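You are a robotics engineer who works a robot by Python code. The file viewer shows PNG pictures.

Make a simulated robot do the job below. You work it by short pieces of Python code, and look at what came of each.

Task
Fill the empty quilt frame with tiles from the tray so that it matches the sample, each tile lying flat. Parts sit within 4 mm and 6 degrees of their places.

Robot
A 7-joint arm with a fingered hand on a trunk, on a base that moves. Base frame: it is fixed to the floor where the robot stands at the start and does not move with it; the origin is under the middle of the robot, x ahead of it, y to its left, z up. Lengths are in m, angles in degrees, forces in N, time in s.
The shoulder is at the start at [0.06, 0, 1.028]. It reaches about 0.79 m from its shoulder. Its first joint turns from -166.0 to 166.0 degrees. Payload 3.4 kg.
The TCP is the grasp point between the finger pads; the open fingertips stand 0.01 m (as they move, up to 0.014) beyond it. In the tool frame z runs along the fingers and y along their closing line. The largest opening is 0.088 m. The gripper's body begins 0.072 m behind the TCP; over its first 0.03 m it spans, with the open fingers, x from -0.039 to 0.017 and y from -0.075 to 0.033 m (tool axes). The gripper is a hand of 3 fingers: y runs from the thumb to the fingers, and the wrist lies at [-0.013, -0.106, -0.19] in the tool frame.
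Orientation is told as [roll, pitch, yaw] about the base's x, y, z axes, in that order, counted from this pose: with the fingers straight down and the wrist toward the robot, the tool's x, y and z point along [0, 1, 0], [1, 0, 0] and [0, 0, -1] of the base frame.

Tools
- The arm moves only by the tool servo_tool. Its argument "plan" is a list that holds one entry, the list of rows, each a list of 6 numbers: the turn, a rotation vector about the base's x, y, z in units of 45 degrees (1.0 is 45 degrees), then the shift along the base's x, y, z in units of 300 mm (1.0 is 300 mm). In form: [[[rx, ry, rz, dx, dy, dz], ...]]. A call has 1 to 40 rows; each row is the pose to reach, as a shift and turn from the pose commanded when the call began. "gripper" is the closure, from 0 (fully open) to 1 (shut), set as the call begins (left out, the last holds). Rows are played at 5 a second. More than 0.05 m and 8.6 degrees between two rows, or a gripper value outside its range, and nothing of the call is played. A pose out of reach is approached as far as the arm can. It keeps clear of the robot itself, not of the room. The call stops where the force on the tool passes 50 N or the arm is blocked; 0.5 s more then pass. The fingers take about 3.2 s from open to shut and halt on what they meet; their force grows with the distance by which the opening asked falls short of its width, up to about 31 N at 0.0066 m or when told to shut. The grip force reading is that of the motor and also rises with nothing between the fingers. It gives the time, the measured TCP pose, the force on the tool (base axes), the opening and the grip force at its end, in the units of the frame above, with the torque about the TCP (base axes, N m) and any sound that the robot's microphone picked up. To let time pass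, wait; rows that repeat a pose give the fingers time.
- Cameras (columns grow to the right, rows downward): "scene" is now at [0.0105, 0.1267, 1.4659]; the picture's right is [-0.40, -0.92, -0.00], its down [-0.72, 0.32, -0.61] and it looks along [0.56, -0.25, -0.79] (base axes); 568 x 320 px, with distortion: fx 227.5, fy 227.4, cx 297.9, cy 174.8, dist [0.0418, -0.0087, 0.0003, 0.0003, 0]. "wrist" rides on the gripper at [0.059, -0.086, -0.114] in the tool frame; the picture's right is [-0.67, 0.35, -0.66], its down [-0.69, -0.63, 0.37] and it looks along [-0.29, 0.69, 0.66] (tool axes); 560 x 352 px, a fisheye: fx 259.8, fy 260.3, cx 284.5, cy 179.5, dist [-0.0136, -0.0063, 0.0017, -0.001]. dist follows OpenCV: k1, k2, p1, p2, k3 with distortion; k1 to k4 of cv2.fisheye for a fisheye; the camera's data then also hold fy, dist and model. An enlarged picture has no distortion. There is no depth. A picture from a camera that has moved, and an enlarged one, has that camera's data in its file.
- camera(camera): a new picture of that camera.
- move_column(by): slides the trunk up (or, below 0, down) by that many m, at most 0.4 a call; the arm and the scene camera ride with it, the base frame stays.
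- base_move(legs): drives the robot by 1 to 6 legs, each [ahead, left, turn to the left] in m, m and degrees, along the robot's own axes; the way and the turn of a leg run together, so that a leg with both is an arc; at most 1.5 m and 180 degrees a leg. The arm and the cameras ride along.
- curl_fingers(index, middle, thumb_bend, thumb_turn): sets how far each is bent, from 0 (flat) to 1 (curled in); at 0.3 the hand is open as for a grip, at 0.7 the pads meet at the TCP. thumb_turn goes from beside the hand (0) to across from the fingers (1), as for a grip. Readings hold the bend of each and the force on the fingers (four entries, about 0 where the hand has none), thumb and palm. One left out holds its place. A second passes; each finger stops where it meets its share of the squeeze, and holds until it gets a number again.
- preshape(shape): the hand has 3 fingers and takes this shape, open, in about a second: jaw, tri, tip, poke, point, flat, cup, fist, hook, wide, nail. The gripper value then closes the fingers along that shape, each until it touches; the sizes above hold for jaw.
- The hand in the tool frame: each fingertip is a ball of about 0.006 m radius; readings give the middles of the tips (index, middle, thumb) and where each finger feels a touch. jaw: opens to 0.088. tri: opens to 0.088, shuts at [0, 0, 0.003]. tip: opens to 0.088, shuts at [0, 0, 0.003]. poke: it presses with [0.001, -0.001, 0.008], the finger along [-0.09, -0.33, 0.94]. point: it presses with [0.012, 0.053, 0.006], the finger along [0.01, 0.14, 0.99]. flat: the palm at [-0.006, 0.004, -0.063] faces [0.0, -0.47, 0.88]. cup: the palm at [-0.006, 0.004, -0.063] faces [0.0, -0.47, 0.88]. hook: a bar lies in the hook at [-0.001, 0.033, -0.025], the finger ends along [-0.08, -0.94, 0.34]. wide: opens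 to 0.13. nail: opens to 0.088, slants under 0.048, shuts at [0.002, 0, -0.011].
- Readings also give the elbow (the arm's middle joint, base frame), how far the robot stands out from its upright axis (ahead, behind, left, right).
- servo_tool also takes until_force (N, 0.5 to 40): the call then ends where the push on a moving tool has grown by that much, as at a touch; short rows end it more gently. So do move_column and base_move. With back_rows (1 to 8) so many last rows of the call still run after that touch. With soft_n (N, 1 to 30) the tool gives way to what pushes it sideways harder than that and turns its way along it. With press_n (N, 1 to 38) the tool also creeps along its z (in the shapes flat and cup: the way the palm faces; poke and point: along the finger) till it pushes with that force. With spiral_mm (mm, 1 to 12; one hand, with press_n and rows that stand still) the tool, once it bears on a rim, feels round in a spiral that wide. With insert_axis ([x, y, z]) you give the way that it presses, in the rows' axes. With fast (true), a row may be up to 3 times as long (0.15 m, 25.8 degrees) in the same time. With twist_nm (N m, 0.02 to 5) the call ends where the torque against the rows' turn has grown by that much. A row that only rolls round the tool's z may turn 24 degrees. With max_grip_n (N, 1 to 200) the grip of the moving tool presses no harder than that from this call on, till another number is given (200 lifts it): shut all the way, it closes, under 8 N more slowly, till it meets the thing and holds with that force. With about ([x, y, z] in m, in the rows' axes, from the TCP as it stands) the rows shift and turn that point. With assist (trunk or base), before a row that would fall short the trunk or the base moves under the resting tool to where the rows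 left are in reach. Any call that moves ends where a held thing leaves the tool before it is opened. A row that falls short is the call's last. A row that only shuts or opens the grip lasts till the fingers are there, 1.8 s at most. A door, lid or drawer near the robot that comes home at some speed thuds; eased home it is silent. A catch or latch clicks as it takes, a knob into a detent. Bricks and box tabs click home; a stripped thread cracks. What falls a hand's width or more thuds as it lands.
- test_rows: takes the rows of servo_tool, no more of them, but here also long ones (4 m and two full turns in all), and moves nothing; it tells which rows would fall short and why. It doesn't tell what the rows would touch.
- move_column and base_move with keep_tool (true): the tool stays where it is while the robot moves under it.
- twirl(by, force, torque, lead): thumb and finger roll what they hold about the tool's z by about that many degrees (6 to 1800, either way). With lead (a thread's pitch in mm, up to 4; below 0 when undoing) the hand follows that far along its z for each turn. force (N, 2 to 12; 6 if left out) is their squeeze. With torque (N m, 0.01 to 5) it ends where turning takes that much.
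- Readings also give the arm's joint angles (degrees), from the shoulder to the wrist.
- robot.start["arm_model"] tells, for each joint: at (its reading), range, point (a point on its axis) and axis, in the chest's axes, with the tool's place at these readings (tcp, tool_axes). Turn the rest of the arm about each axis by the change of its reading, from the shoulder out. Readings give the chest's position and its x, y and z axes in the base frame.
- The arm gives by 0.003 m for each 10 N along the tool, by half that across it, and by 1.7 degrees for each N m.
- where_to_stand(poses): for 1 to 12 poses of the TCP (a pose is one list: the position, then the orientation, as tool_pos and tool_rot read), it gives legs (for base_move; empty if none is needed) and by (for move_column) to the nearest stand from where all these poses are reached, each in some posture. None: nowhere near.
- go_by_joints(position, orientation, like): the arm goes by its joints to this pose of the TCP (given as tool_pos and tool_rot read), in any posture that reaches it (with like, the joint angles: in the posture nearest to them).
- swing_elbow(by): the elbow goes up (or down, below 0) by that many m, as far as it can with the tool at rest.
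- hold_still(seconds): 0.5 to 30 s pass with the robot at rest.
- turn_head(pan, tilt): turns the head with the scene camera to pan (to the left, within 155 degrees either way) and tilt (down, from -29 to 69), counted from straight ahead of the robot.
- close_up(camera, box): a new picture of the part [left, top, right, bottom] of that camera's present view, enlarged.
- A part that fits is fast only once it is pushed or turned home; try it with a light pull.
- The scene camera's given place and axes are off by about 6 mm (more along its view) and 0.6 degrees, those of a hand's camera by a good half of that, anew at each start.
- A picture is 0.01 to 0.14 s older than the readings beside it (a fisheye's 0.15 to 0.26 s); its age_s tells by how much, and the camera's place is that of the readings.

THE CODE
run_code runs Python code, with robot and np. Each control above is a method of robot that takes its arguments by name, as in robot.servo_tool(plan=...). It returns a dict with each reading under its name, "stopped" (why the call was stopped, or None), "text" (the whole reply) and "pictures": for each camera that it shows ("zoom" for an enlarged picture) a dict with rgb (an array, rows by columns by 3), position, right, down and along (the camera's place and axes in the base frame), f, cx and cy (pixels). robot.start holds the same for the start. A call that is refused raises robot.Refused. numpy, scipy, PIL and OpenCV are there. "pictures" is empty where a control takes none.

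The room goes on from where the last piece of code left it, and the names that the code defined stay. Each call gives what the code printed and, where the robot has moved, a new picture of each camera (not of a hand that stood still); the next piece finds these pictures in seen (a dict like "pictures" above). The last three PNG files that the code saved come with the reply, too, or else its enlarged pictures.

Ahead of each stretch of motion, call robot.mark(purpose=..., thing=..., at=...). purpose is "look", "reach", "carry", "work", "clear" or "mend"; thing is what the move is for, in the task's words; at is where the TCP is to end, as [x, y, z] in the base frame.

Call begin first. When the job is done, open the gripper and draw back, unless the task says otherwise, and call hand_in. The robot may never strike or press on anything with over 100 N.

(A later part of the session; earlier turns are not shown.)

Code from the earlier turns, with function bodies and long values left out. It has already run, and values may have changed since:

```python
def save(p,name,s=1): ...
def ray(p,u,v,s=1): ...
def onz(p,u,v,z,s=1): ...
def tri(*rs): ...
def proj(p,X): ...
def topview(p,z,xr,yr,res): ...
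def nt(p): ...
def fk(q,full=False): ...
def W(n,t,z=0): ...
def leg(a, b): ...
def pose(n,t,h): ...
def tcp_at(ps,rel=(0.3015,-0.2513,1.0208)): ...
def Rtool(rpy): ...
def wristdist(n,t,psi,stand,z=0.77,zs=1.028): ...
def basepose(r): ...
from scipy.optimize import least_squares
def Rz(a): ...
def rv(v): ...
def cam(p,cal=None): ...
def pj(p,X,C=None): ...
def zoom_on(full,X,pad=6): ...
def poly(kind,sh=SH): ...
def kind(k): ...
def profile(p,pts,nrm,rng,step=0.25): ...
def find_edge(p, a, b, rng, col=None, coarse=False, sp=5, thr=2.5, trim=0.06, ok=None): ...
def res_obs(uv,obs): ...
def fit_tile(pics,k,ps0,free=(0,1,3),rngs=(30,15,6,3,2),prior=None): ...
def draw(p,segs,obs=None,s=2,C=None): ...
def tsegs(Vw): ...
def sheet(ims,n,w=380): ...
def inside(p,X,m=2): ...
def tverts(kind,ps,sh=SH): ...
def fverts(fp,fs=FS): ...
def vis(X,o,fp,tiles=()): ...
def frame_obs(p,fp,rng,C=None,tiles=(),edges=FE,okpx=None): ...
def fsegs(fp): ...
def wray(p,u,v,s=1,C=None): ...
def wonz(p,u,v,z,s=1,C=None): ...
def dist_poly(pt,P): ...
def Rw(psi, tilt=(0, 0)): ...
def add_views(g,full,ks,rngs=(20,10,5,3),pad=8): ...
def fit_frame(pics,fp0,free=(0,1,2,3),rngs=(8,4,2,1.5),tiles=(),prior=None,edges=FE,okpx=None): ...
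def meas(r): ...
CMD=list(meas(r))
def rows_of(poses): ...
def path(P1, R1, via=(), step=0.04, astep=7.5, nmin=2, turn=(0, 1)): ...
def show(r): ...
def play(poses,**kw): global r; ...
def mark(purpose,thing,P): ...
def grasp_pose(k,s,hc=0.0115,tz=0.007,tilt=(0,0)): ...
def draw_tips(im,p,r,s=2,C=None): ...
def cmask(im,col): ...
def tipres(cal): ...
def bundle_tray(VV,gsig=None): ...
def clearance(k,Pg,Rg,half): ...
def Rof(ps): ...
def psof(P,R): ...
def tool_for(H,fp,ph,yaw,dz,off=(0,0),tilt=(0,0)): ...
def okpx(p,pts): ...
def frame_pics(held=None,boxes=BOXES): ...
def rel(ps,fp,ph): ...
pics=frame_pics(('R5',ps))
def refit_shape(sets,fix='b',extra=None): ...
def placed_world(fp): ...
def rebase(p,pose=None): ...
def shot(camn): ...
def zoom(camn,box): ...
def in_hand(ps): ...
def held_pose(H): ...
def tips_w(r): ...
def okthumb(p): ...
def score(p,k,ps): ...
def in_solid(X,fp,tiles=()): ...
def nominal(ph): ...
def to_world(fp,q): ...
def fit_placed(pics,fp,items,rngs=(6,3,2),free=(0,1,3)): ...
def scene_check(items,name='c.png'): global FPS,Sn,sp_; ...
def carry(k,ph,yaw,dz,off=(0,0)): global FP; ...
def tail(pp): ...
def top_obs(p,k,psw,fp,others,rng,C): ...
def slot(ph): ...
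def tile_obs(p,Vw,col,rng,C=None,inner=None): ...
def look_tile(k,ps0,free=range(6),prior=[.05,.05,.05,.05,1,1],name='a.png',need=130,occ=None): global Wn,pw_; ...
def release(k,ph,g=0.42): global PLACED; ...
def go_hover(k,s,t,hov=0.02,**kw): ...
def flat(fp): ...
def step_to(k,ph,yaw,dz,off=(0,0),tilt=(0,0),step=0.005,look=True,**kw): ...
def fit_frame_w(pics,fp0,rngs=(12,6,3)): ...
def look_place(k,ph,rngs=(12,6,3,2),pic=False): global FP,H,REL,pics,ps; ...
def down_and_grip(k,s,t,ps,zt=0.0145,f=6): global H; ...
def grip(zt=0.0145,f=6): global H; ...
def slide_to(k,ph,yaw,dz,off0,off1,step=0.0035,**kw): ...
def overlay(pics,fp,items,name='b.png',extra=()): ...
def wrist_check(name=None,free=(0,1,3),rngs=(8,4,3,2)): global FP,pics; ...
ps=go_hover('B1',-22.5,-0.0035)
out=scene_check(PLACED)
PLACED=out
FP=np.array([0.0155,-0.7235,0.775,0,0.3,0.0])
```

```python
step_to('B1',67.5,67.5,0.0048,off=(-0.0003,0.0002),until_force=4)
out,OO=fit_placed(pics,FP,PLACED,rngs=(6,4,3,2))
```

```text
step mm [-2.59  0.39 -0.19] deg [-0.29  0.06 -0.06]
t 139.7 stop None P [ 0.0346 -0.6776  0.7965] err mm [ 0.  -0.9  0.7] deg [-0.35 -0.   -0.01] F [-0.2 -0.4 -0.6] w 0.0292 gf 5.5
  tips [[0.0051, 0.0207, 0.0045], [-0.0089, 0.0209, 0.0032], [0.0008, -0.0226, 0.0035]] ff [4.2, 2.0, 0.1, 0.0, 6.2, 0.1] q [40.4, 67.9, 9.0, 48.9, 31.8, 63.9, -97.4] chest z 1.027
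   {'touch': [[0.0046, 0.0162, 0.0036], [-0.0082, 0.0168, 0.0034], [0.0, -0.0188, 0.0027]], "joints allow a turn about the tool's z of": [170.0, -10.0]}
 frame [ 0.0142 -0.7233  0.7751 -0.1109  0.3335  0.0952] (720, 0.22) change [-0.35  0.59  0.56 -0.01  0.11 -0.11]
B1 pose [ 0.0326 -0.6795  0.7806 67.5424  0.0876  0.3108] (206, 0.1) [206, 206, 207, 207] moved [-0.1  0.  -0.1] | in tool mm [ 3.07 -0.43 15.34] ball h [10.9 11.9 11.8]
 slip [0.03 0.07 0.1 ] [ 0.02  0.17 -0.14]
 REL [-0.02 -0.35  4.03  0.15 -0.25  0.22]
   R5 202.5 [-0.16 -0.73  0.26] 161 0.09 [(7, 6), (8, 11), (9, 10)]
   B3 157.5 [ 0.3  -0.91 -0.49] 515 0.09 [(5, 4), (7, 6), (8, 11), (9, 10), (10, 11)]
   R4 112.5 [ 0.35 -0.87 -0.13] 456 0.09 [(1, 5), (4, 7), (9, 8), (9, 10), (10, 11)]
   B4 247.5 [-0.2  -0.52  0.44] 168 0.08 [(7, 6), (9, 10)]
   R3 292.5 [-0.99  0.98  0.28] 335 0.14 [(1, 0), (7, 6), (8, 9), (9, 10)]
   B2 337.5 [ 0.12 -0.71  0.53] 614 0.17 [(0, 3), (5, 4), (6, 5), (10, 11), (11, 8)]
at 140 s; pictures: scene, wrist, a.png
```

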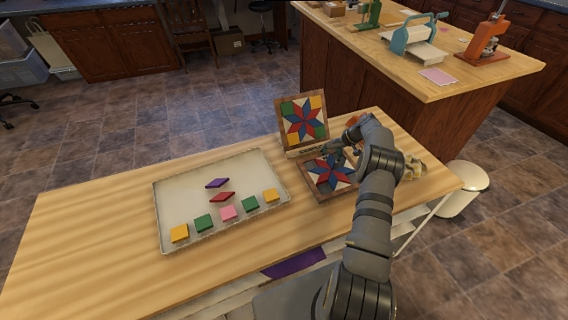

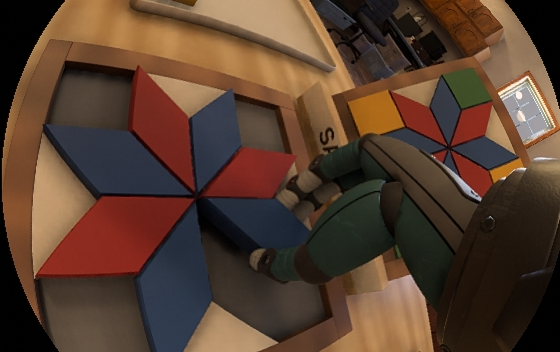

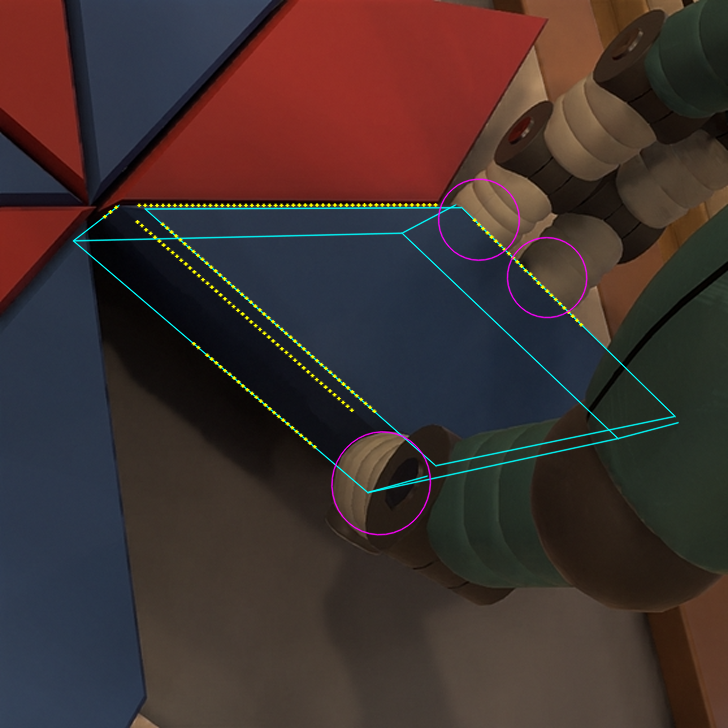

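```python
release('B1',67.5,0.44)
out=wrist_check();PLACED[-1:]=out[-1:]
assert abs(PLACED[-1][2]-nominal(67.5))[:2].max()<0.0025
OFF=np.array([0.0015,0.0005,-0.003])
ps=go_hover('R2',-22.5,-0.002)
out=scene_check(PLACED)
```

```text
t 141.0 stop None P [ 0.0347 -0.6777  0.7965] err mm [ 0.1 -0.9  0.7] deg [-0.35 -0.   -0.01] F [-0.8  0.7 -0.3] w 0.0519 gf 0.1
  tips [[0.0051, 0.0307, 0.0039], [-0.0092, 0.0298, 0.0037], [0.0002, -0.0321, 0.0025]] ff [0.0, 0.1, 0.0, 0.0, 0.0, 0.1] q [40.4, 67.9, 9.0, 48.9, 31.8, 63.9, -97.4] chest z 1.027
   {'mean force': [0.15, -0.2, 0.1], "joints allow a turn about the tool's z of": [170.0, -10.0]}
 frame [ 0.0141 -0.7231  0.7751 -0.1271  0.3853  0.0937] (718, 0.23) change [-0.01  0.14 -0.03 -0.02  0.05 -0.  ]
   R5 202.5 [-0.17 -0.73  0.25] 161 0.08 [(7, 6), (8, 11), (9, 10)]
   B3 157.5 [ 0.29 -0.91 -0.49] 519 0.1 [(5, 4), (7, 6), (8, 11), (9, 10), (10, 11)]
   R4 112.5 [ 0.34 -0.86 -0.14] 583 0.12 [(1, 5), (4, 7), (9, 8), (9, 10), (10, 11)]
   B4 247.5 [-0.21 -0.53  0.46] 170 0.08 [(7, 6), (9, 10)]
   R3 292.5 [-1.    0.97  0.28] 338 0.14 [(1, 0), (7, 6), (8, 9), (9, 10)]
   B2 337.5 [ 0.12 -0.72  0.54] 604 0.16 [(0, 3), (5, 4), (6, 5), (10, 11), (11, 8)]
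   B1 67.5 [ 0.73 -0.18  0.06] 657 0.12 [(3, 2), (6, 5), (6, 7), (9, 8), (10, 11)]
t 145.4 stop None P [-0.4079 -0.6712  0.7994] err mm [-1.9 -1.3  2. ] deg [-0.23  0.19 -0.13] F [ 0.3 -0.3  0. ] w 0.0518 gf 0.0
  tips [[0.0051, 0.0307, 0.0039], [-0.0092, 0.0298, 0.0037], [0.0006, -0.0308, 0.0026]] ff [0.0, 0.0, 0.1, 0.0, 0.0, 0.1] q [-66.1, 62.3, -53.0, 87.5, 31.6, 25.5, 35.7] chest z 1.0267
   {"joints allow a turn about the tool's z of": [60.0, -130.0]}
R2 pose [-0.4069 -0.6707  0.7635  2.9711  0.5292 -0.1749] (244, 0.06) [193, 244, 244, 244] moved [ 1.3 -0.6  0.4] | in tool mm [ 0.5  -1.24 33.9 ] ball h [30.2 30.3 31.2]
scene frame [ 0.0126 -0.7243  0.7785 -0.0713  0.      0.    ] (506, 0.16) 1451.4
   R5 202.5 [-0.46 -0.78  0.33] 76 0.05 [(1, 0), (4, 7), (11, 10)]
   B3 157.5 [ 0.1  -0.89 -0.5 ] 51 0.04 [(8, 11), (11, 10)]
   R4 112.5 [ 0.18 -0.82 -0.24] 67 0.05 [(0, 4), (1, 0), (7, 6), (8, 11)]
   B4 247.5 [-0.44 -1.15  0.37] 73 0.07 [(0, 3), (3, 7), (5, 1), (6, 5), (7, 6)]
   R3 292.5 [-1.18  0.87  0.08] 52 0.03 [(5, 4), (10, 9)]
   B2 337.5 [-0.23 -0.75  0.42] 74 0.05 [(0, 3), (4, 0), (9, 8), (10, 9)]
   B1 67.5 [0.71 0.08 0.14] 57 0.06 [(3, 2), (4, 7), (5, 4), (7, 3)]
at 145 s; pictures: scene, wrist, a.png, c.png
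```

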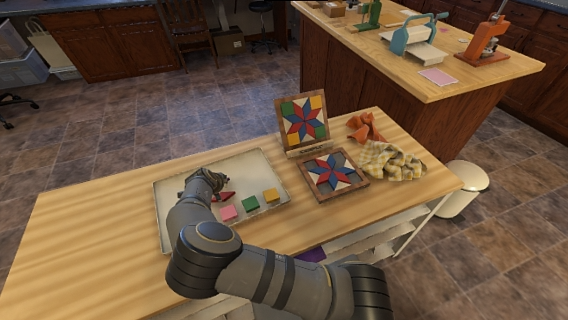

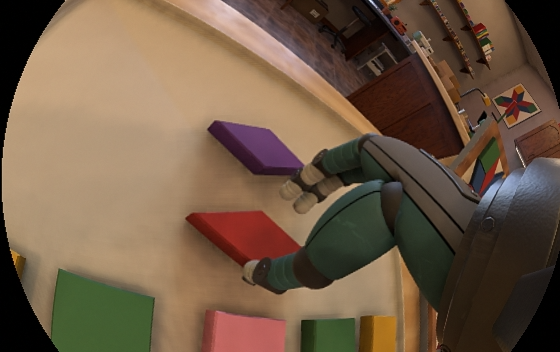

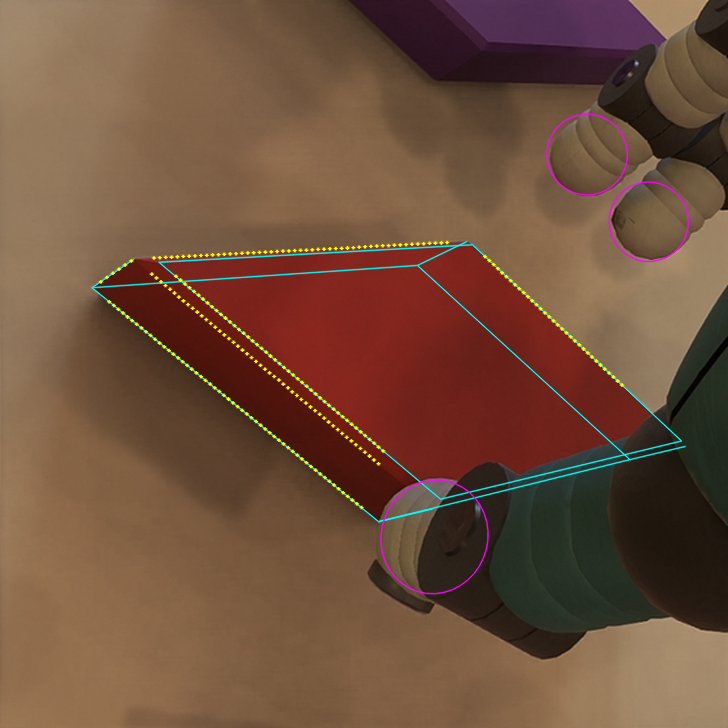

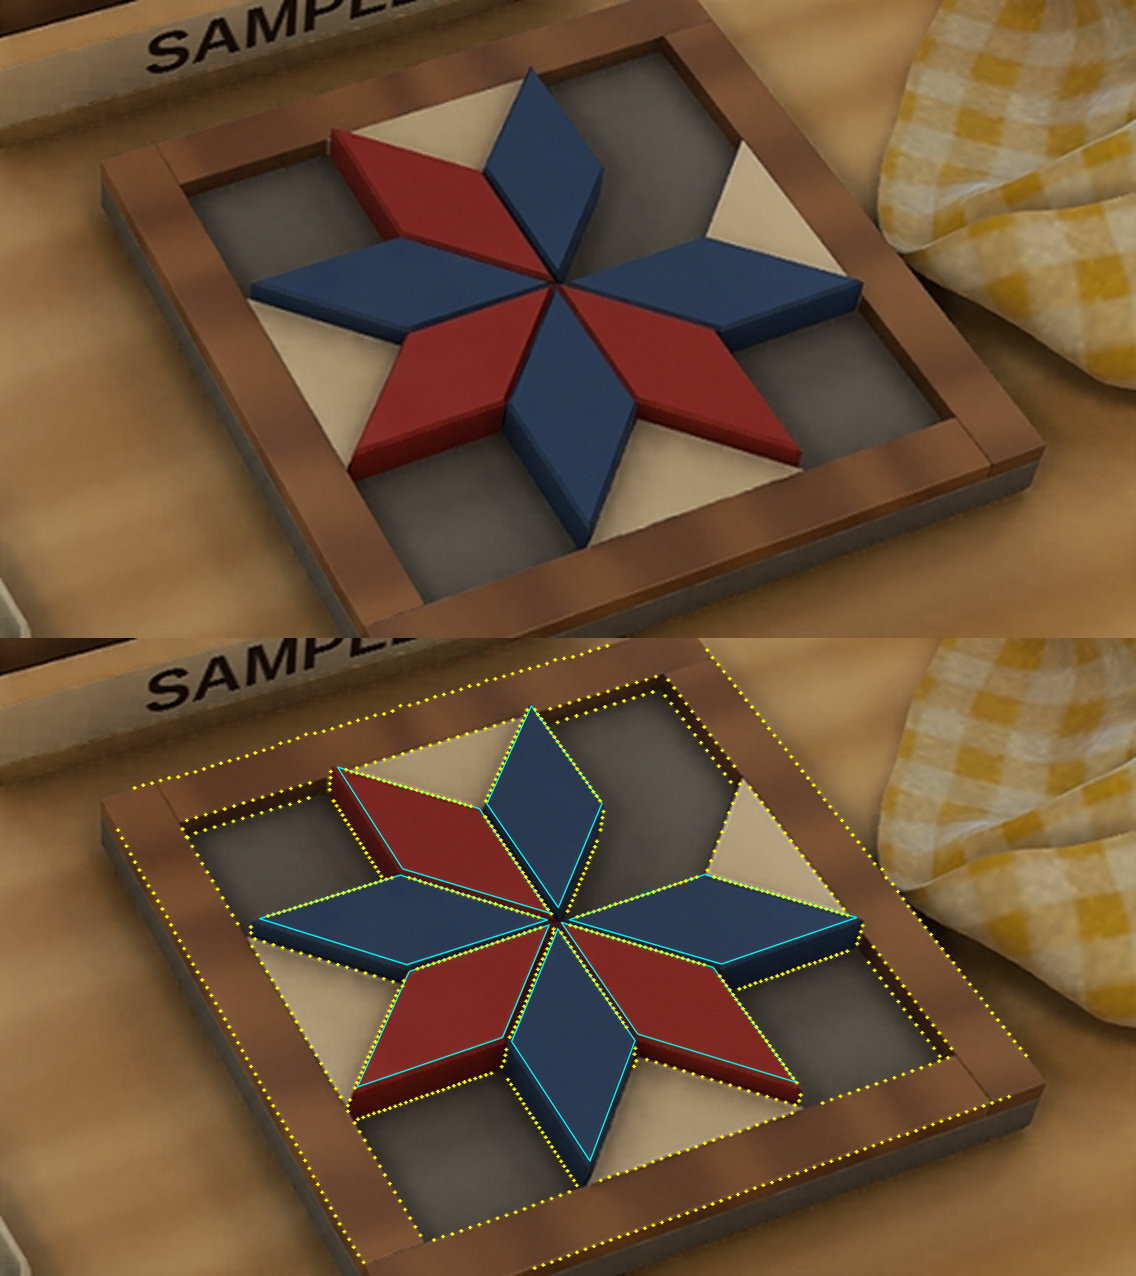

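```python
PLACED=out
FP=np.array([0.0152,-0.7235,0.775,0,0.3,0.0])
down_and_grip('R2',-22.5,-0.0025,ps,zt=0.0162)
carry('R2',22.5,22.5,0.015,off=(0.0075,0.003))
```

```text
t 146.5 stop None P [-0.4059 -0.6721  0.7805] err mm [-1.7 -1.3  0.8] deg [-0.15  0.04 -0.27] F [ 0.5 -1.2 -0.1] w 0.0518 gf 0.1
  tips [[0.0051, 0.0307, 0.0039], [-0.0092, 0.0298, 0.0037], [0.0006, -0.0308, 0.0026]] ff [0.0, 0.0, 0.0, 0.1, 0.0, 0.1] q [-65.7, 64.3, -52.0, 87.7, 32.1, 23.2, 36.3] chest z 1.0268
   {"joints allow a turn about the tool's z of": [60.0, -130.0]}
R2 pose [-0.4074 -0.6707  0.7621  3.0783  0.4124 -0.2158] (220, 0.07) [219, 220, 220, 123] moved [-0.5 -0.  -1.4] | in tool mm [ 2.92 -1.18 17.56] ball h [14.  14.2 14.7]
grasp error mm [ 0.4 -0.2  1.4]
t 147.9 stop None P [-0.4059 -0.6721  0.7804] err mm [-1.7 -1.3  0.7] deg [-0.15  0.04 -0.27] F [0.9 0.6 0.1] w 0.0297 gf 6.0
  tips [[0.0049, 0.019, 0.0035], [-0.0099, 0.0188, 0.0026], [0.0009, -0.0251, 0.0034]] ff [3.7, 2.9, 0.0, 0.1, 6.7, 0.1] q [-65.7, 64.3, -51.9, 87.7, 32.1, 23.2, 36.3] chest z 1.0267
   {'mean force': [-0.08, 0.33, -0.07], 'touch': [[0.0053, 0.0153, 0.0035], [-0.0092, 0.0156, 0.0028], [0.0001, -0.0207, 0.0034]], "joints allow a turn about the tool's z of": [60.0, -130.0]}
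t 152.2 stop None P [ 0.0693 -0.7001  0.8097] err mm [-0.6 -0.8  2.2] deg [-0.3   0.02 -0.19] F [-0.6  0.2  0.2] w 0.0292 gf 5.9
  tips [[0.0049, 0.019, 0.0035], [-0.0091, 0.0185, 0.0039], [0.0003, -0.0263, 0.0028]] ff [3.3, 3.0, 0.0, 0.0, 6.3, 0.1] q [45.6, 47.8, 11.1, 84.4, 39.1, 23.9, -73.1] chest z 1.0287
   {'touch': [[0.0049, 0.015, 0.0041], [-0.009, 0.0136, 0.0043], [0.0003, -0.0224, 0.0032]], "joints allow a turn about the tool's z of": [130.0, -60.0]}
 frame [ 0.0138 -0.7237  0.7747  0.374   0.5584  0.2234] (634, 0.16) change [-1.36 -0.17 -0.31  0.37  0.26  0.22]
R2 pose [ 0.0657 -0.7024  0.7916 22.1364 -0.2541  0.7537] (232, 0.08) [226, 226, 226, 226] moved [-1.3 -0.1  0.3] | in tool mm [ 4.18 -3.23 15.86] ball h [12.5 12.1 12.9]
 slip [ 1.26 -0.13 -0.34] [0.56 0.75 0.37]
 REL [ 7.67  2.78 15.75 -0.74 -0.81  0.54]
at 152 s; pictures: scene, wrist, a.png
```

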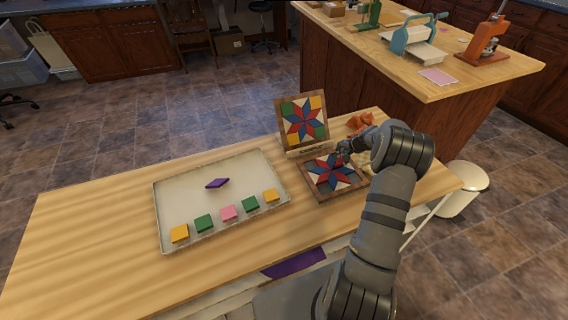

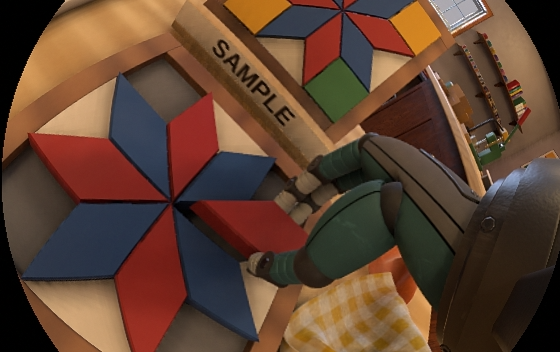

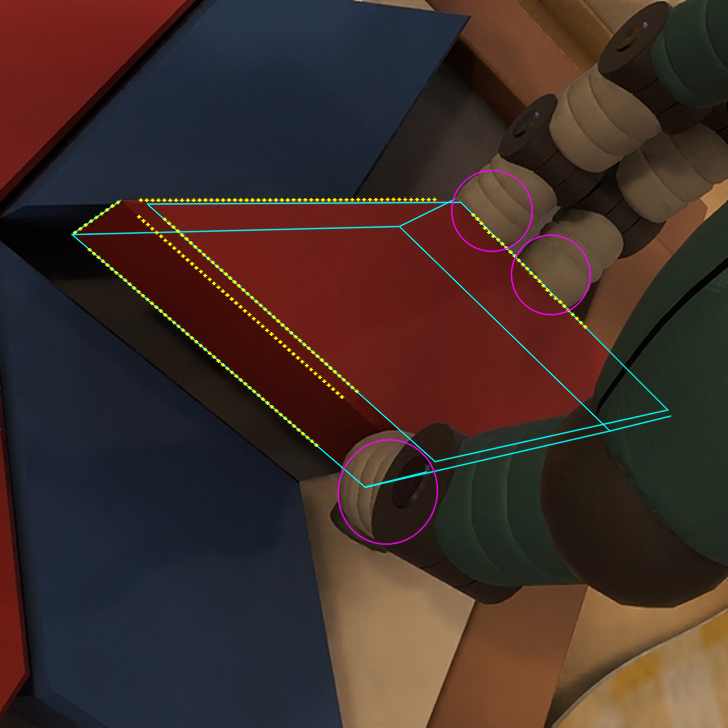

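```python
slide_to('R2',22.5,22.5,0.0114,(0.007,0.0025),(0.0008,0.0001),step=0.003,until_force=3.5)
```

```text
via [-0.9 -0.4 -4.3] end [-7.1 -2.9 -4.3] [ 0.82 -0.53  0.73]
t 154.2 stop None P [ 0.0614 -0.7022  0.8038] err mm [-1.4 -0.1  0.6] deg [-0.31  0.15  0.07] F [-0.3 -0.3 -0.8] w 0.0292 gf 6.0
  tips [[0.0053, 0.0187, 0.0035], [-0.0095, 0.018, 0.0037], [0.0003, -0.0263, 0.0028]] ff [3.3, 3.4, 0.0, 0.1, 6.5, 0.0] q [47.7, 47.6, 14.2, 87.2, 40.3, 21.2, -76.7] chest z 1.0287
   {'touch': [[0.0047, 0.014, 0.0046], [-0.0094, 0.0139, 0.0036], [0.0004, -0.0215, 0.0035]], "joints allow a turn about the tool's z of": [130.0, -60.0]}
 frame [ 0.0156 -0.724   0.7755  0.1437  0.5175  0.0547] (603, 0.15) change [ 1.8  -0.29  0.78 -0.23 -0.04 -0.17]
R2 pose [ 0.0585 -0.706   0.7883 23.0409  0.002   0.4066] (173, 0.06) [168, 168, 168, 168] moved [-0.3 -1.   1.1] | in tool mm [ 4.47 -4.18 14.77] ball h [11.7 11.7 11.5]
 slip [ 0.29 -0.95 -1.09] [ 0.55  0.19 -0.17]
 REL [-1.32 -0.4  11.58  0.4  -0.51  0.35]
at 154 s; pictures: scene, wrist, a.png
```

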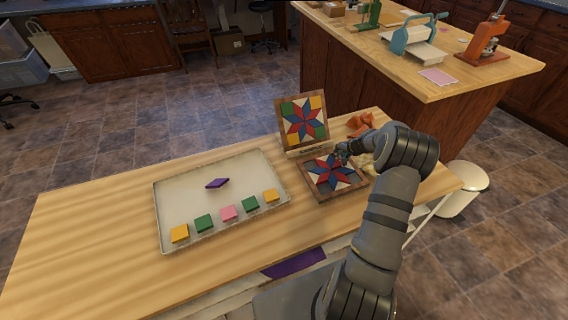

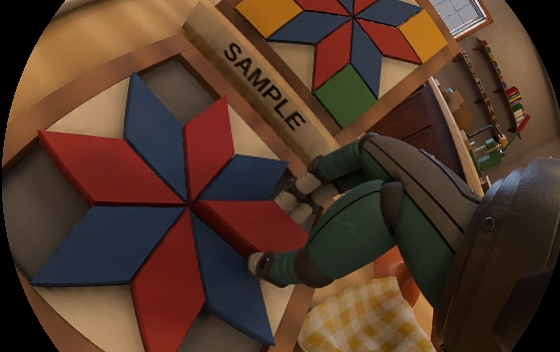

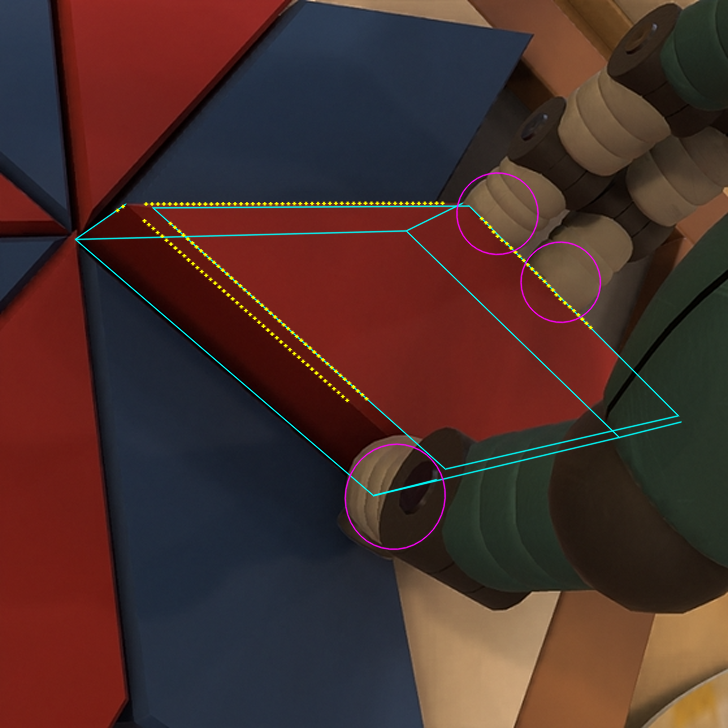

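```python
out,OO=fit_placed(pics,FP,PLACED,rngs=(6,4,3,2))
REL[:2]=[-0.5,0]
release('R2',22.5,0.44)
out=wrist_check('b.png')
```

```text
R5 202.5 [-0.71 -0.54 -0.  ] 104 0.06 [(9, 10)]
   B3 157.5 [ 0.21 -0.58 -0.63] 163 0.05 [(7, 6), (8, 11), (9, 10)]
   R4 112.5 [ 0.32 -0.68 -0.27] 446 0.16 [(5, 4), (7, 6), (8, 11), (9, 10), (10, 11)]
   B4 247.5 [-0.59 -0.2   0.22] 261 0.12 [(1, 0), (5, 1), (7, 6), (8, 9), (9, 10)]
   R3 292.5 [-1.76  1.44  0.37] 451 0.36 [(5, 4), (6, 5), (10, 11), (11, 8)]
   B2 337.5 [-0.11 -0.69  0.36] 595 0.17 [(0, 3), (4, 0), (6, 5), (9, 8), (10, 11), (11, 8)]
   B1 67.5 [0.33 0.38 0.12] 363 0.14 [(4, 7), (5, 4), (9, 10)]
t 155.4 stop None P [ 0.0615 -0.7021  0.804 ] err mm [-1.4  0.   0.8] deg [-0.31  0.15  0.07] F [ 0.2 -0.1 -1.2] w 0.0511 gf 0.0
  tips [[0.0044, 0.0309, 0.0035], [-0.0094, 0.0307, 0.0032], [0.0, -0.0328, 0.0035]] ff [0.0, 0.0, 0.0, 0.0, 0.0, 0.0] q [47.6, 47.6, 14.2, 87.2, 40.3, 21.3, -76.7] chest z 1.0287
   {'mean force': [-0.03, -0.17, -0.11], "joints allow a turn about the tool's z of": [130.0, -60.0]}
 frame [ 0.0157 -0.724   0.775   0.1108  0.5084  0.0302] (617, 0.14) change [ 0.06 -0.01 -0.49 -0.03 -0.01 -0.02]
   R5 202.5 [-0.51 -0.4   0.02] 126 0.07 [(7, 6), (9, 10)]
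   B3 157.5 [ 0.17 -0.63 -0.62] 161 0.04 [(7, 6), (8, 11), (9, 10)]
   R4 112.5 [ 0.21 -0.75 -0.33] 561 0.13 [(5, 4), (7, 6), (8, 11), (9, 10), (10, 11)]
   B4 247.5 [-0.59 -0.27  0.26] 256 0.12 [(1, 0), (5, 1), (7, 6), (8, 9), (9, 10)]
   R3 292.5 [-1.48  1.12  0.03] 463 0.52 [(5, 4), (6, 5), (10, 11), (11, 8)]
   B2 337.5 [-0.16 -0.7   0.3 ] 714 0.16 [(0, 3), (4, 0), (6, 5), (9, 8), (10, 11), (11, 8)]
   B1 67.5 [-0.02  0.7  -0.97] 538 0.11 [(4, 7), (5, 4), (9, 10), (10, 11)]
   R2 22.5 [-0.68  1.69  6.85] 262 0.15 [(6, 7), (9, 8), (10, 11)]
at 155 s; pictures: scene, wrist, b.png
```

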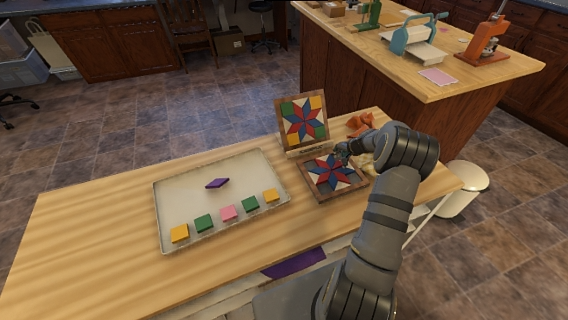

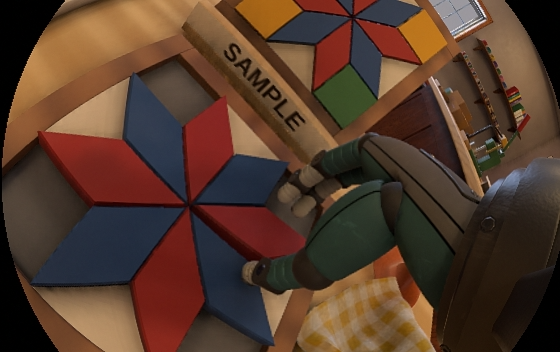

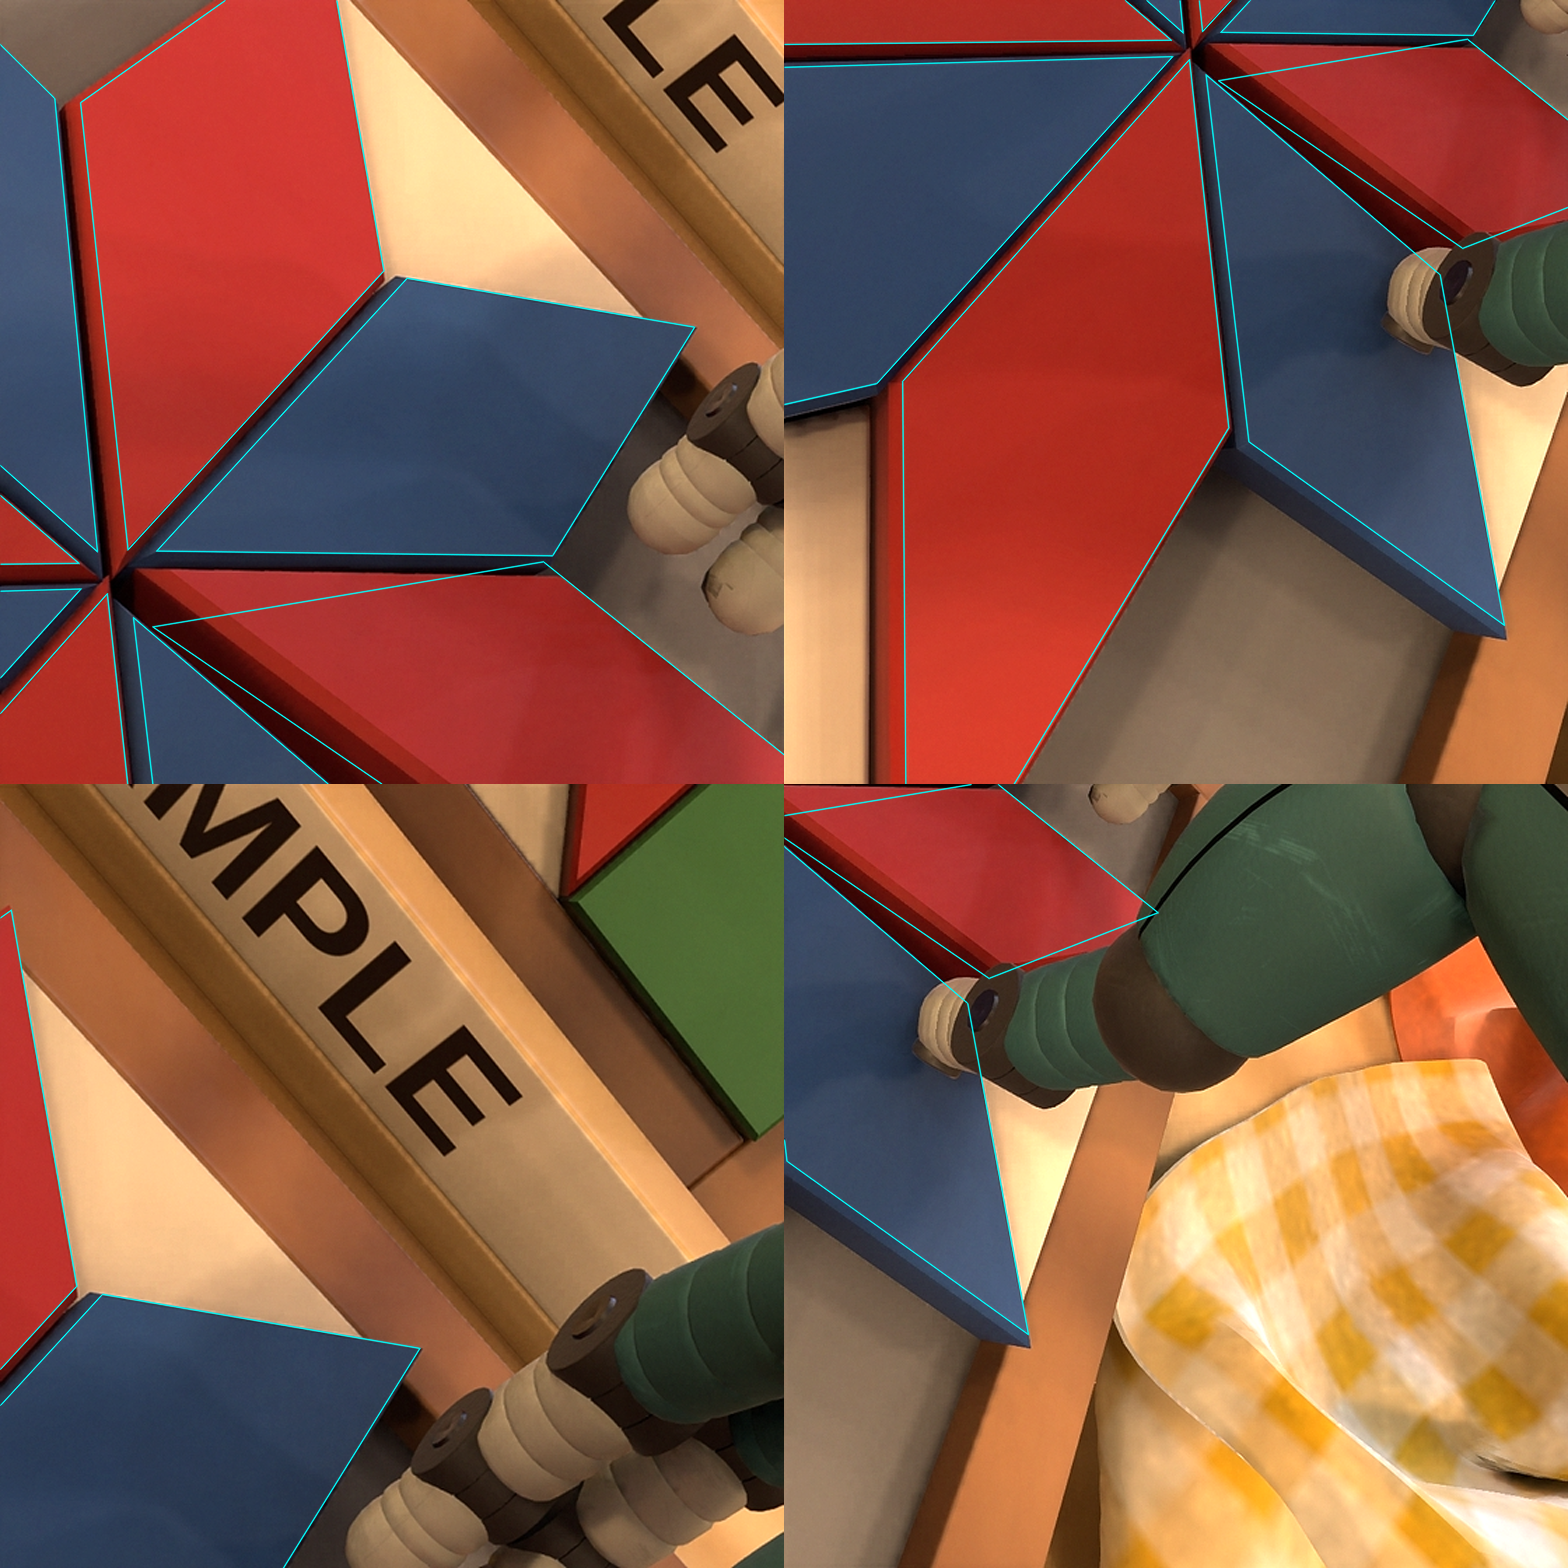

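```python
PLACED[-2]=out[-2];R2item=PLACED.pop()
def look_tilted(k,ph,inits):
    Wn=shot('wrist');best=None
    p=zoom_on(Wn,tverts(kind(k),to_world(FP,nominal(ph))),14);p['ok']=okthumb(p);p['occ']=(FP,placed_world(FP))
    for d in inits:
        a=to_world(FP,nominal(ph)+d)
        a=fit_tile([p],k,a,free=(0,1),rngs=(16,8),prior=[1,1])[0]
        for rg in (10,6,3,2):
            C=cam(p);O=tile_obs(p,tverts(kind(k),a),k[0],rg,C,inner=True);sc=np.array([1e-3]*3+[1]*3)
            s=least_squares(lambda x:np.r_[res_obs(pj(p,tverts(kind(k),a+x*sc),C),O),x*0.3],np.zeros(6),loss='cauchy',f_scale=max(.5,rg/4));a=a+s.x*sc
        n=score(p,k,a);print(n,rel(a,FP,ph))
        if best is None or n>best[0]: best=(n,a,O)
    n,a,O=best;Vw=tverts(kind(k),a)
    save(draw(dict(p,rgb=np.clip(p['rgb']*1.6,0,255).astype(np.uint8)),tsegs(Vw),O,1.8),'a.png')
    print('lower corners in frame mm\n',((Vw[:4]-FP[:3])@Rof(FP)*1e3).round(1));return a
a=look_tilted('R2',22.5,[np.array([0,0,z,0,tx,ty]) for z,tx,ty in ((0.003,-9,0),(0.004,-12,0),(0.002,-6,0),(0.003,-9,2))])
```

```text
41 [ 12.55  20.75 -21.82 -14.48   3.82 -30.13]
75 [  3.96   2.85  -0.27  -2.11 -12.22  -9.77]
169 [  1.54  -1.79   5.15  -1.47 -10.9   -9.19]
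71 [ 5.71  6.97 -5.48 -1.94 -9.78 -9.94]
lower corners in frame mm
 [[89.2 33.7 10.1]
 [39.2 34.2  1.8]
 [ 2.4 -0.6  2.6]
 [52.4 -1.1 10.8]]
at 155 s; pictures: a.png
```

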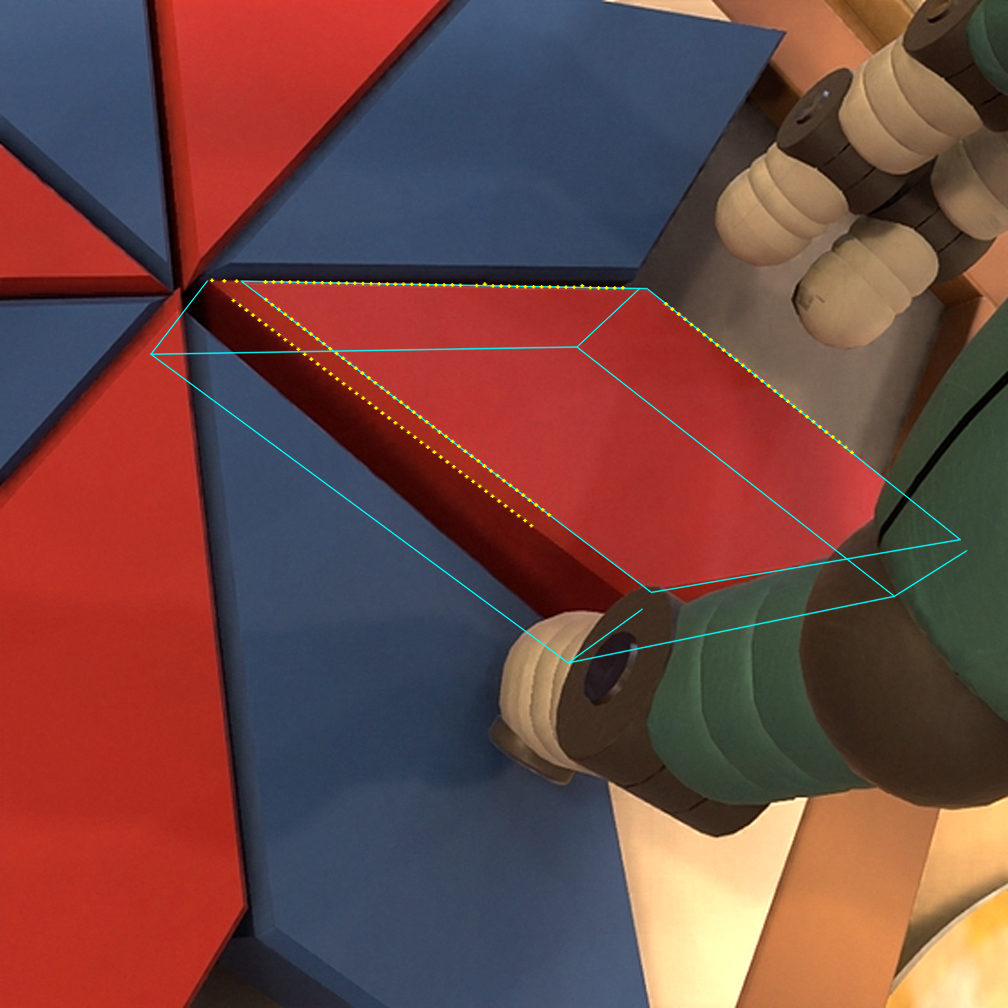

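```python
Vw=tverts('d',a);Ra=Rof(a);e=Vw[0]-Vw[3];nrm=np.cross(e,Ra[:,2]);nrm/=np.linalg.norm(nrm);print(nrm)
ball=Vw[3]+0.62*e+0.0065*Ra[:,2]+0.0063*nrm
nh=np.r_[nrm[:2],0];nh/=np.linalg.norm(nh)
th=CMD[1]@np.array([-0.0005,-0.0322,0.003])
print('thumb now',(CMD[0]+th-FP[:3])*1e3,'contact',(ball-FP[:3])*1e3)
Pc=ball-th;Ppre=Pc+0.004*nh
mark('mend','red diamond tile',Pc-0.002*nh)
top=np.r_[(Pc+0.009*nh)[:2],CMD[0][2]+0.002]
pp=path(Ppre,CMD[1],via=[CMD[0]+[0.018,-0.004,0.003],top],step=0.009)
for P,_ in pp: print(((P+th-FP[:3])*1e3).round(1),round((P-Pc)@nh*1e3,1))
```

```text
[ 0.6704 -0.7024  0.2393]
thumb now [ 48.032  -10.2782  24.5801] contact [78.3834 17.264  18.3523]
[ 50.1 -10.6  24.9] 0.7
[ 55.3 -10.4  25.6] 4.1
[63.2 -7.7 26.1] 7.6
[70.1 -3.1 26. ] 9.0
[76.   2.7 25. ] 8.8
[80.4  9.4 22.8] 7.1
[81.6 13.4 19.9] 5.0
[81.1 14.4 18.4] 4.0
at 155 s; pictures: none, as the robot has not moved
```

```python
push=[(Pc+d*nh,CMD[1]) for d in (0.002,0.0005,-0.0005,-0.0013,-0.0018,-0.002)]
play(pp+push,until_force=2.5)
pics=frame_pics();FP,O,q=fit_frame_w(pics,FP)
d0=np.r_[rel(a,FP,22.5)[:3]*1e-3,rel(a,FP,22.5)[3:]]
a2=look_tilted('R2',22.5,[d0,d0+[-0.001,0.001,0,0.7,0,0],d0+[-0.0015,0.0015,0,1.2,0,0],np.zeros(6),np.array([0,0,0.003,0,-6,-6])])
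```

```text
t 159.2 stop None P [ 0.0916 -0.6756  0.7979] err mm [-0.2 -2.5  0.9] deg [-0.41  0.15  0.07] F [0.6 0.8 0.3] w 0.0505 gf 0.0
  tips [[0.0044, 0.0309, 0.0035], [-0.0082, 0.0308, 0.0036], [0.0002, -0.031, 0.0036]] ff [0.1, 0.0, 0.0, 0.0, 0.1, 0.0] q [43.8, 55.8, 9.3, 72.0, 36.9, 27.6, -71.2] chest z 1.0287
   {"joints allow a turn about the tool's z of": [110.0, -40.0]}
 frame [ 0.0143 -0.723   0.7747 -0.1477  0.4292 -0.1218] (838, 0.26) change [-1.42  0.98 -0.31 -0.26 -0.08 -0.15]
153 [-1.21 -2.68  5.59  0.72 -5.15 -0.83]
149 [-1.31 -0.58  2.14  0.1  -2.74 -2.95]
164 [-1.33 -0.88  2.68  0.44 -3.04 -1.99]
151 [-1.22 -2.66  5.57  0.74 -5.12 -0.77]
151 [-1.2  -2.69  5.61  0.69 -5.17 -0.89]
lower corners in frame mm
 [[86.1 35.7  4.4]
 [35.4 35.3  2.7]
 [-0.2 -0.8  3.3]
 [50.5 -0.4  5.1]]
at 159 s; pictures: scene, wrist, a.png
```

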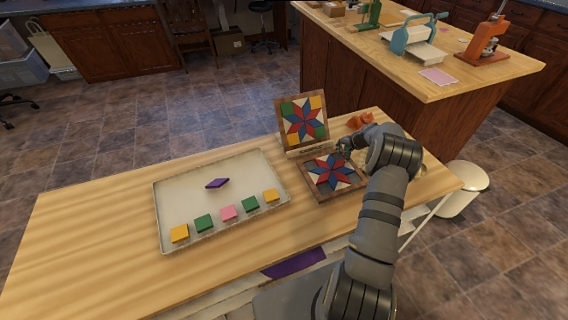

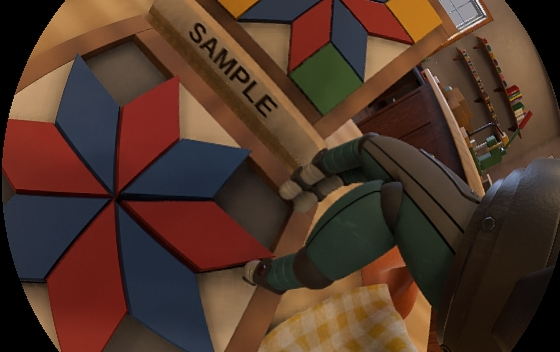

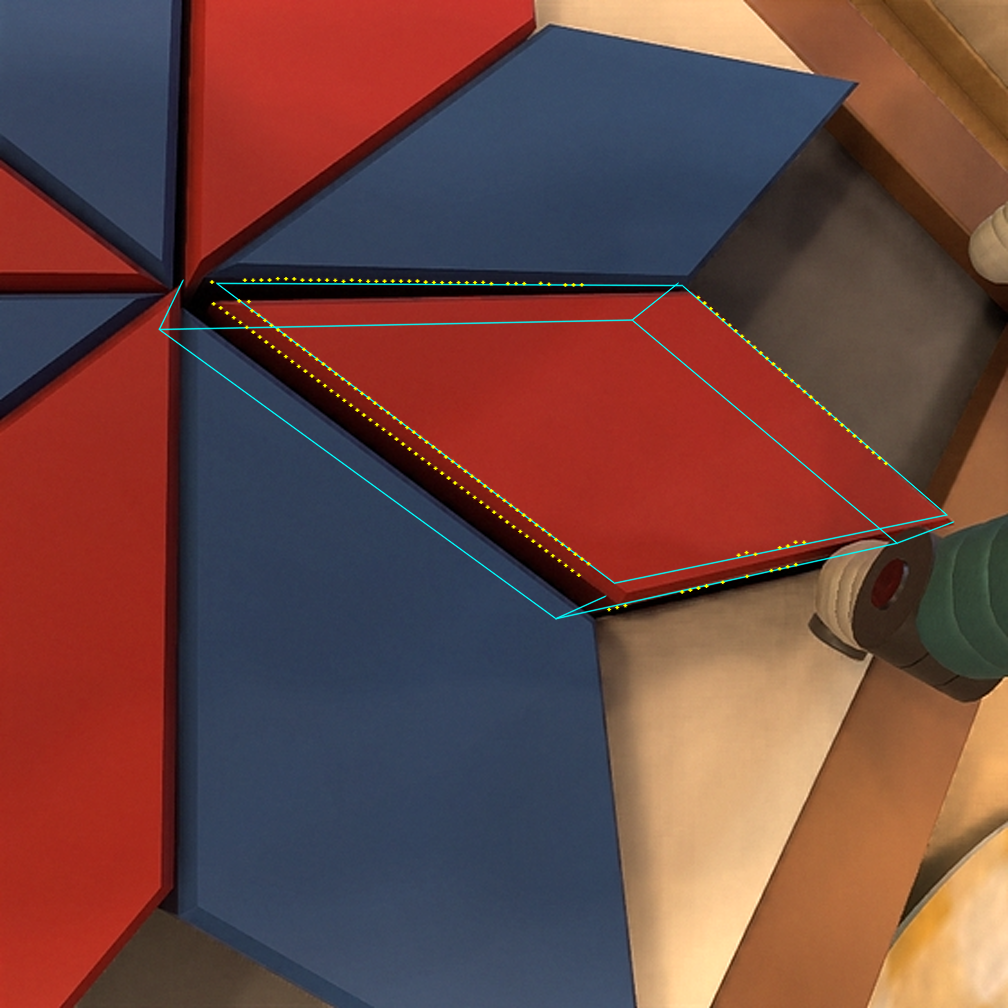

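```python
_cm=cmask
def cmask(im,col):
    m=_cm(im,col)
    return m&(im[...,0]>28) if col=='R' else m
PLACED.append(('R2',22.5,nominal(22.5)+[0.0003,0.0005,0,1.5,0,0]))
out,OO=fit_placed(pics,FP,PLACED,rngs=(10,6,4,3,2));overlay(pics[:2],FP,out)
print(fit_placed(pics,FP,out,rngs=(3,2),free=range(6))[0][-1][2])
o2=scene_check(out)
```

```text
R5 202.5 [-0.46 -0.78  0.33] 0 0.0 []
   B3 157.5 [ 0.1  -0.89 -0.5 ] 0 0.0 []
   R4 112.5 [ 0.33 -0.77 -0.2 ] 45 0.04 [(4, 7), (10, 11)]
   B4 247.5 [-0.44 -1.15  0.37] 0 0.0 []
   R3 292.5 [-0.93  1.1   0.32] 127 0.04 [(7, 6), (9, 10)]
   B2 337.5 [ 0.13 -0.56  0.52] 561 0.09 [(0, 3), (5, 4), (6, 5), (10, 11), (11, 8)]
   B1 67.5 [ 0.1   0.74 -0.74] 456 0.1 [(4, 7), (6, 5), (9, 8), (10, 11)]
   R2 22.5 [0.8  1.18 1.16] 612 0.08 [(0, 3), (6, 5), (9, 8), (10, 11), (11, 8)]
   R5 202.5 [-0.46 -0.78  0.    0.33  0.    0.  ] 0 0.0 []
   B3 157.5 [ 0.1  -0.89  0.   -0.5   0.    0.  ] 0 0.0 []
   R4 112.5 [ 0.32 -0.76  0.01 -0.17  0.06  0.03] 45 0.03 [(4, 7), (10, 11)]
   B4 247.5 [-0.44 -1.15  0.    0.37  0.    0.  ] 0 0.0 []
   R3 292.5 [-1.01  0.98  0.15  0.39  0.01  0.78] 127 0.04 [(7, 6), (9, 10)]
   B2 337.5 [ 0.08 -0.59  0.09  0.56 -0.07  0.16] 562 0.05 [(0, 3), (5, 4), (6, 5), (10, 11), (11, 8)]
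   B1 67.5 [ 0.1   0.48  0.28 -0.7  -0.27 -0.08] 457 0.07 [(4, 7), (6, 5), (9, 8), (10, 11)]
   R2 22.5 [ 0.79  1.13  0.03  1.21 -0.19 -0.02] 612 0.07 [(0, 3), (6, 5), (9, 8), (10, 11), (11, 8)]
[ 0.045   0.0195  0.0012 23.7087 -0.1887 -0.017 ]
scene frame [ 0.0127 -0.7246  0.7788 -0.0627  0.      0.    ] (490, 0.15) 1424.5
   R5 202.5 [-0.49 -0.75  0.22] 74 0.05 [(1, 0), (4, 7), (11, 10)]
   B3 157.5 [ 0.03 -0.88 -0.44] 51 0.03 [(8, 11), (11, 10)]
   R4 112.5 [ 0.   -0.9  -0.34] 65 0.07 [(0, 4), (1, 0), (7, 6), (8, 11)]
   B4 247.5 [-0.45 -0.81  0.4 ] 75 0.05 [(0, 3), (3, 7), (5, 1), (6, 5), (7, 6)]
   R3 292.5 [-1.17  0.92  0.11] 51 0.04 [(5, 4), (10, 9)]
   B2 337.5 [-0.27 -0.73  0.44] 73 0.05 [(0, 3), (4, 0), (9, 8), (10, 9)]
   B1 67.5 [-0.15  0.77 -0.76] 35 0.04 [(4, 7), (5, 4)]
   R2 22.5 [1.61 1.33 0.32] 50 0.26 [(0, 3), (6, 5), (9, 8)]
at 159 s; pictures: b.png, c.png
```

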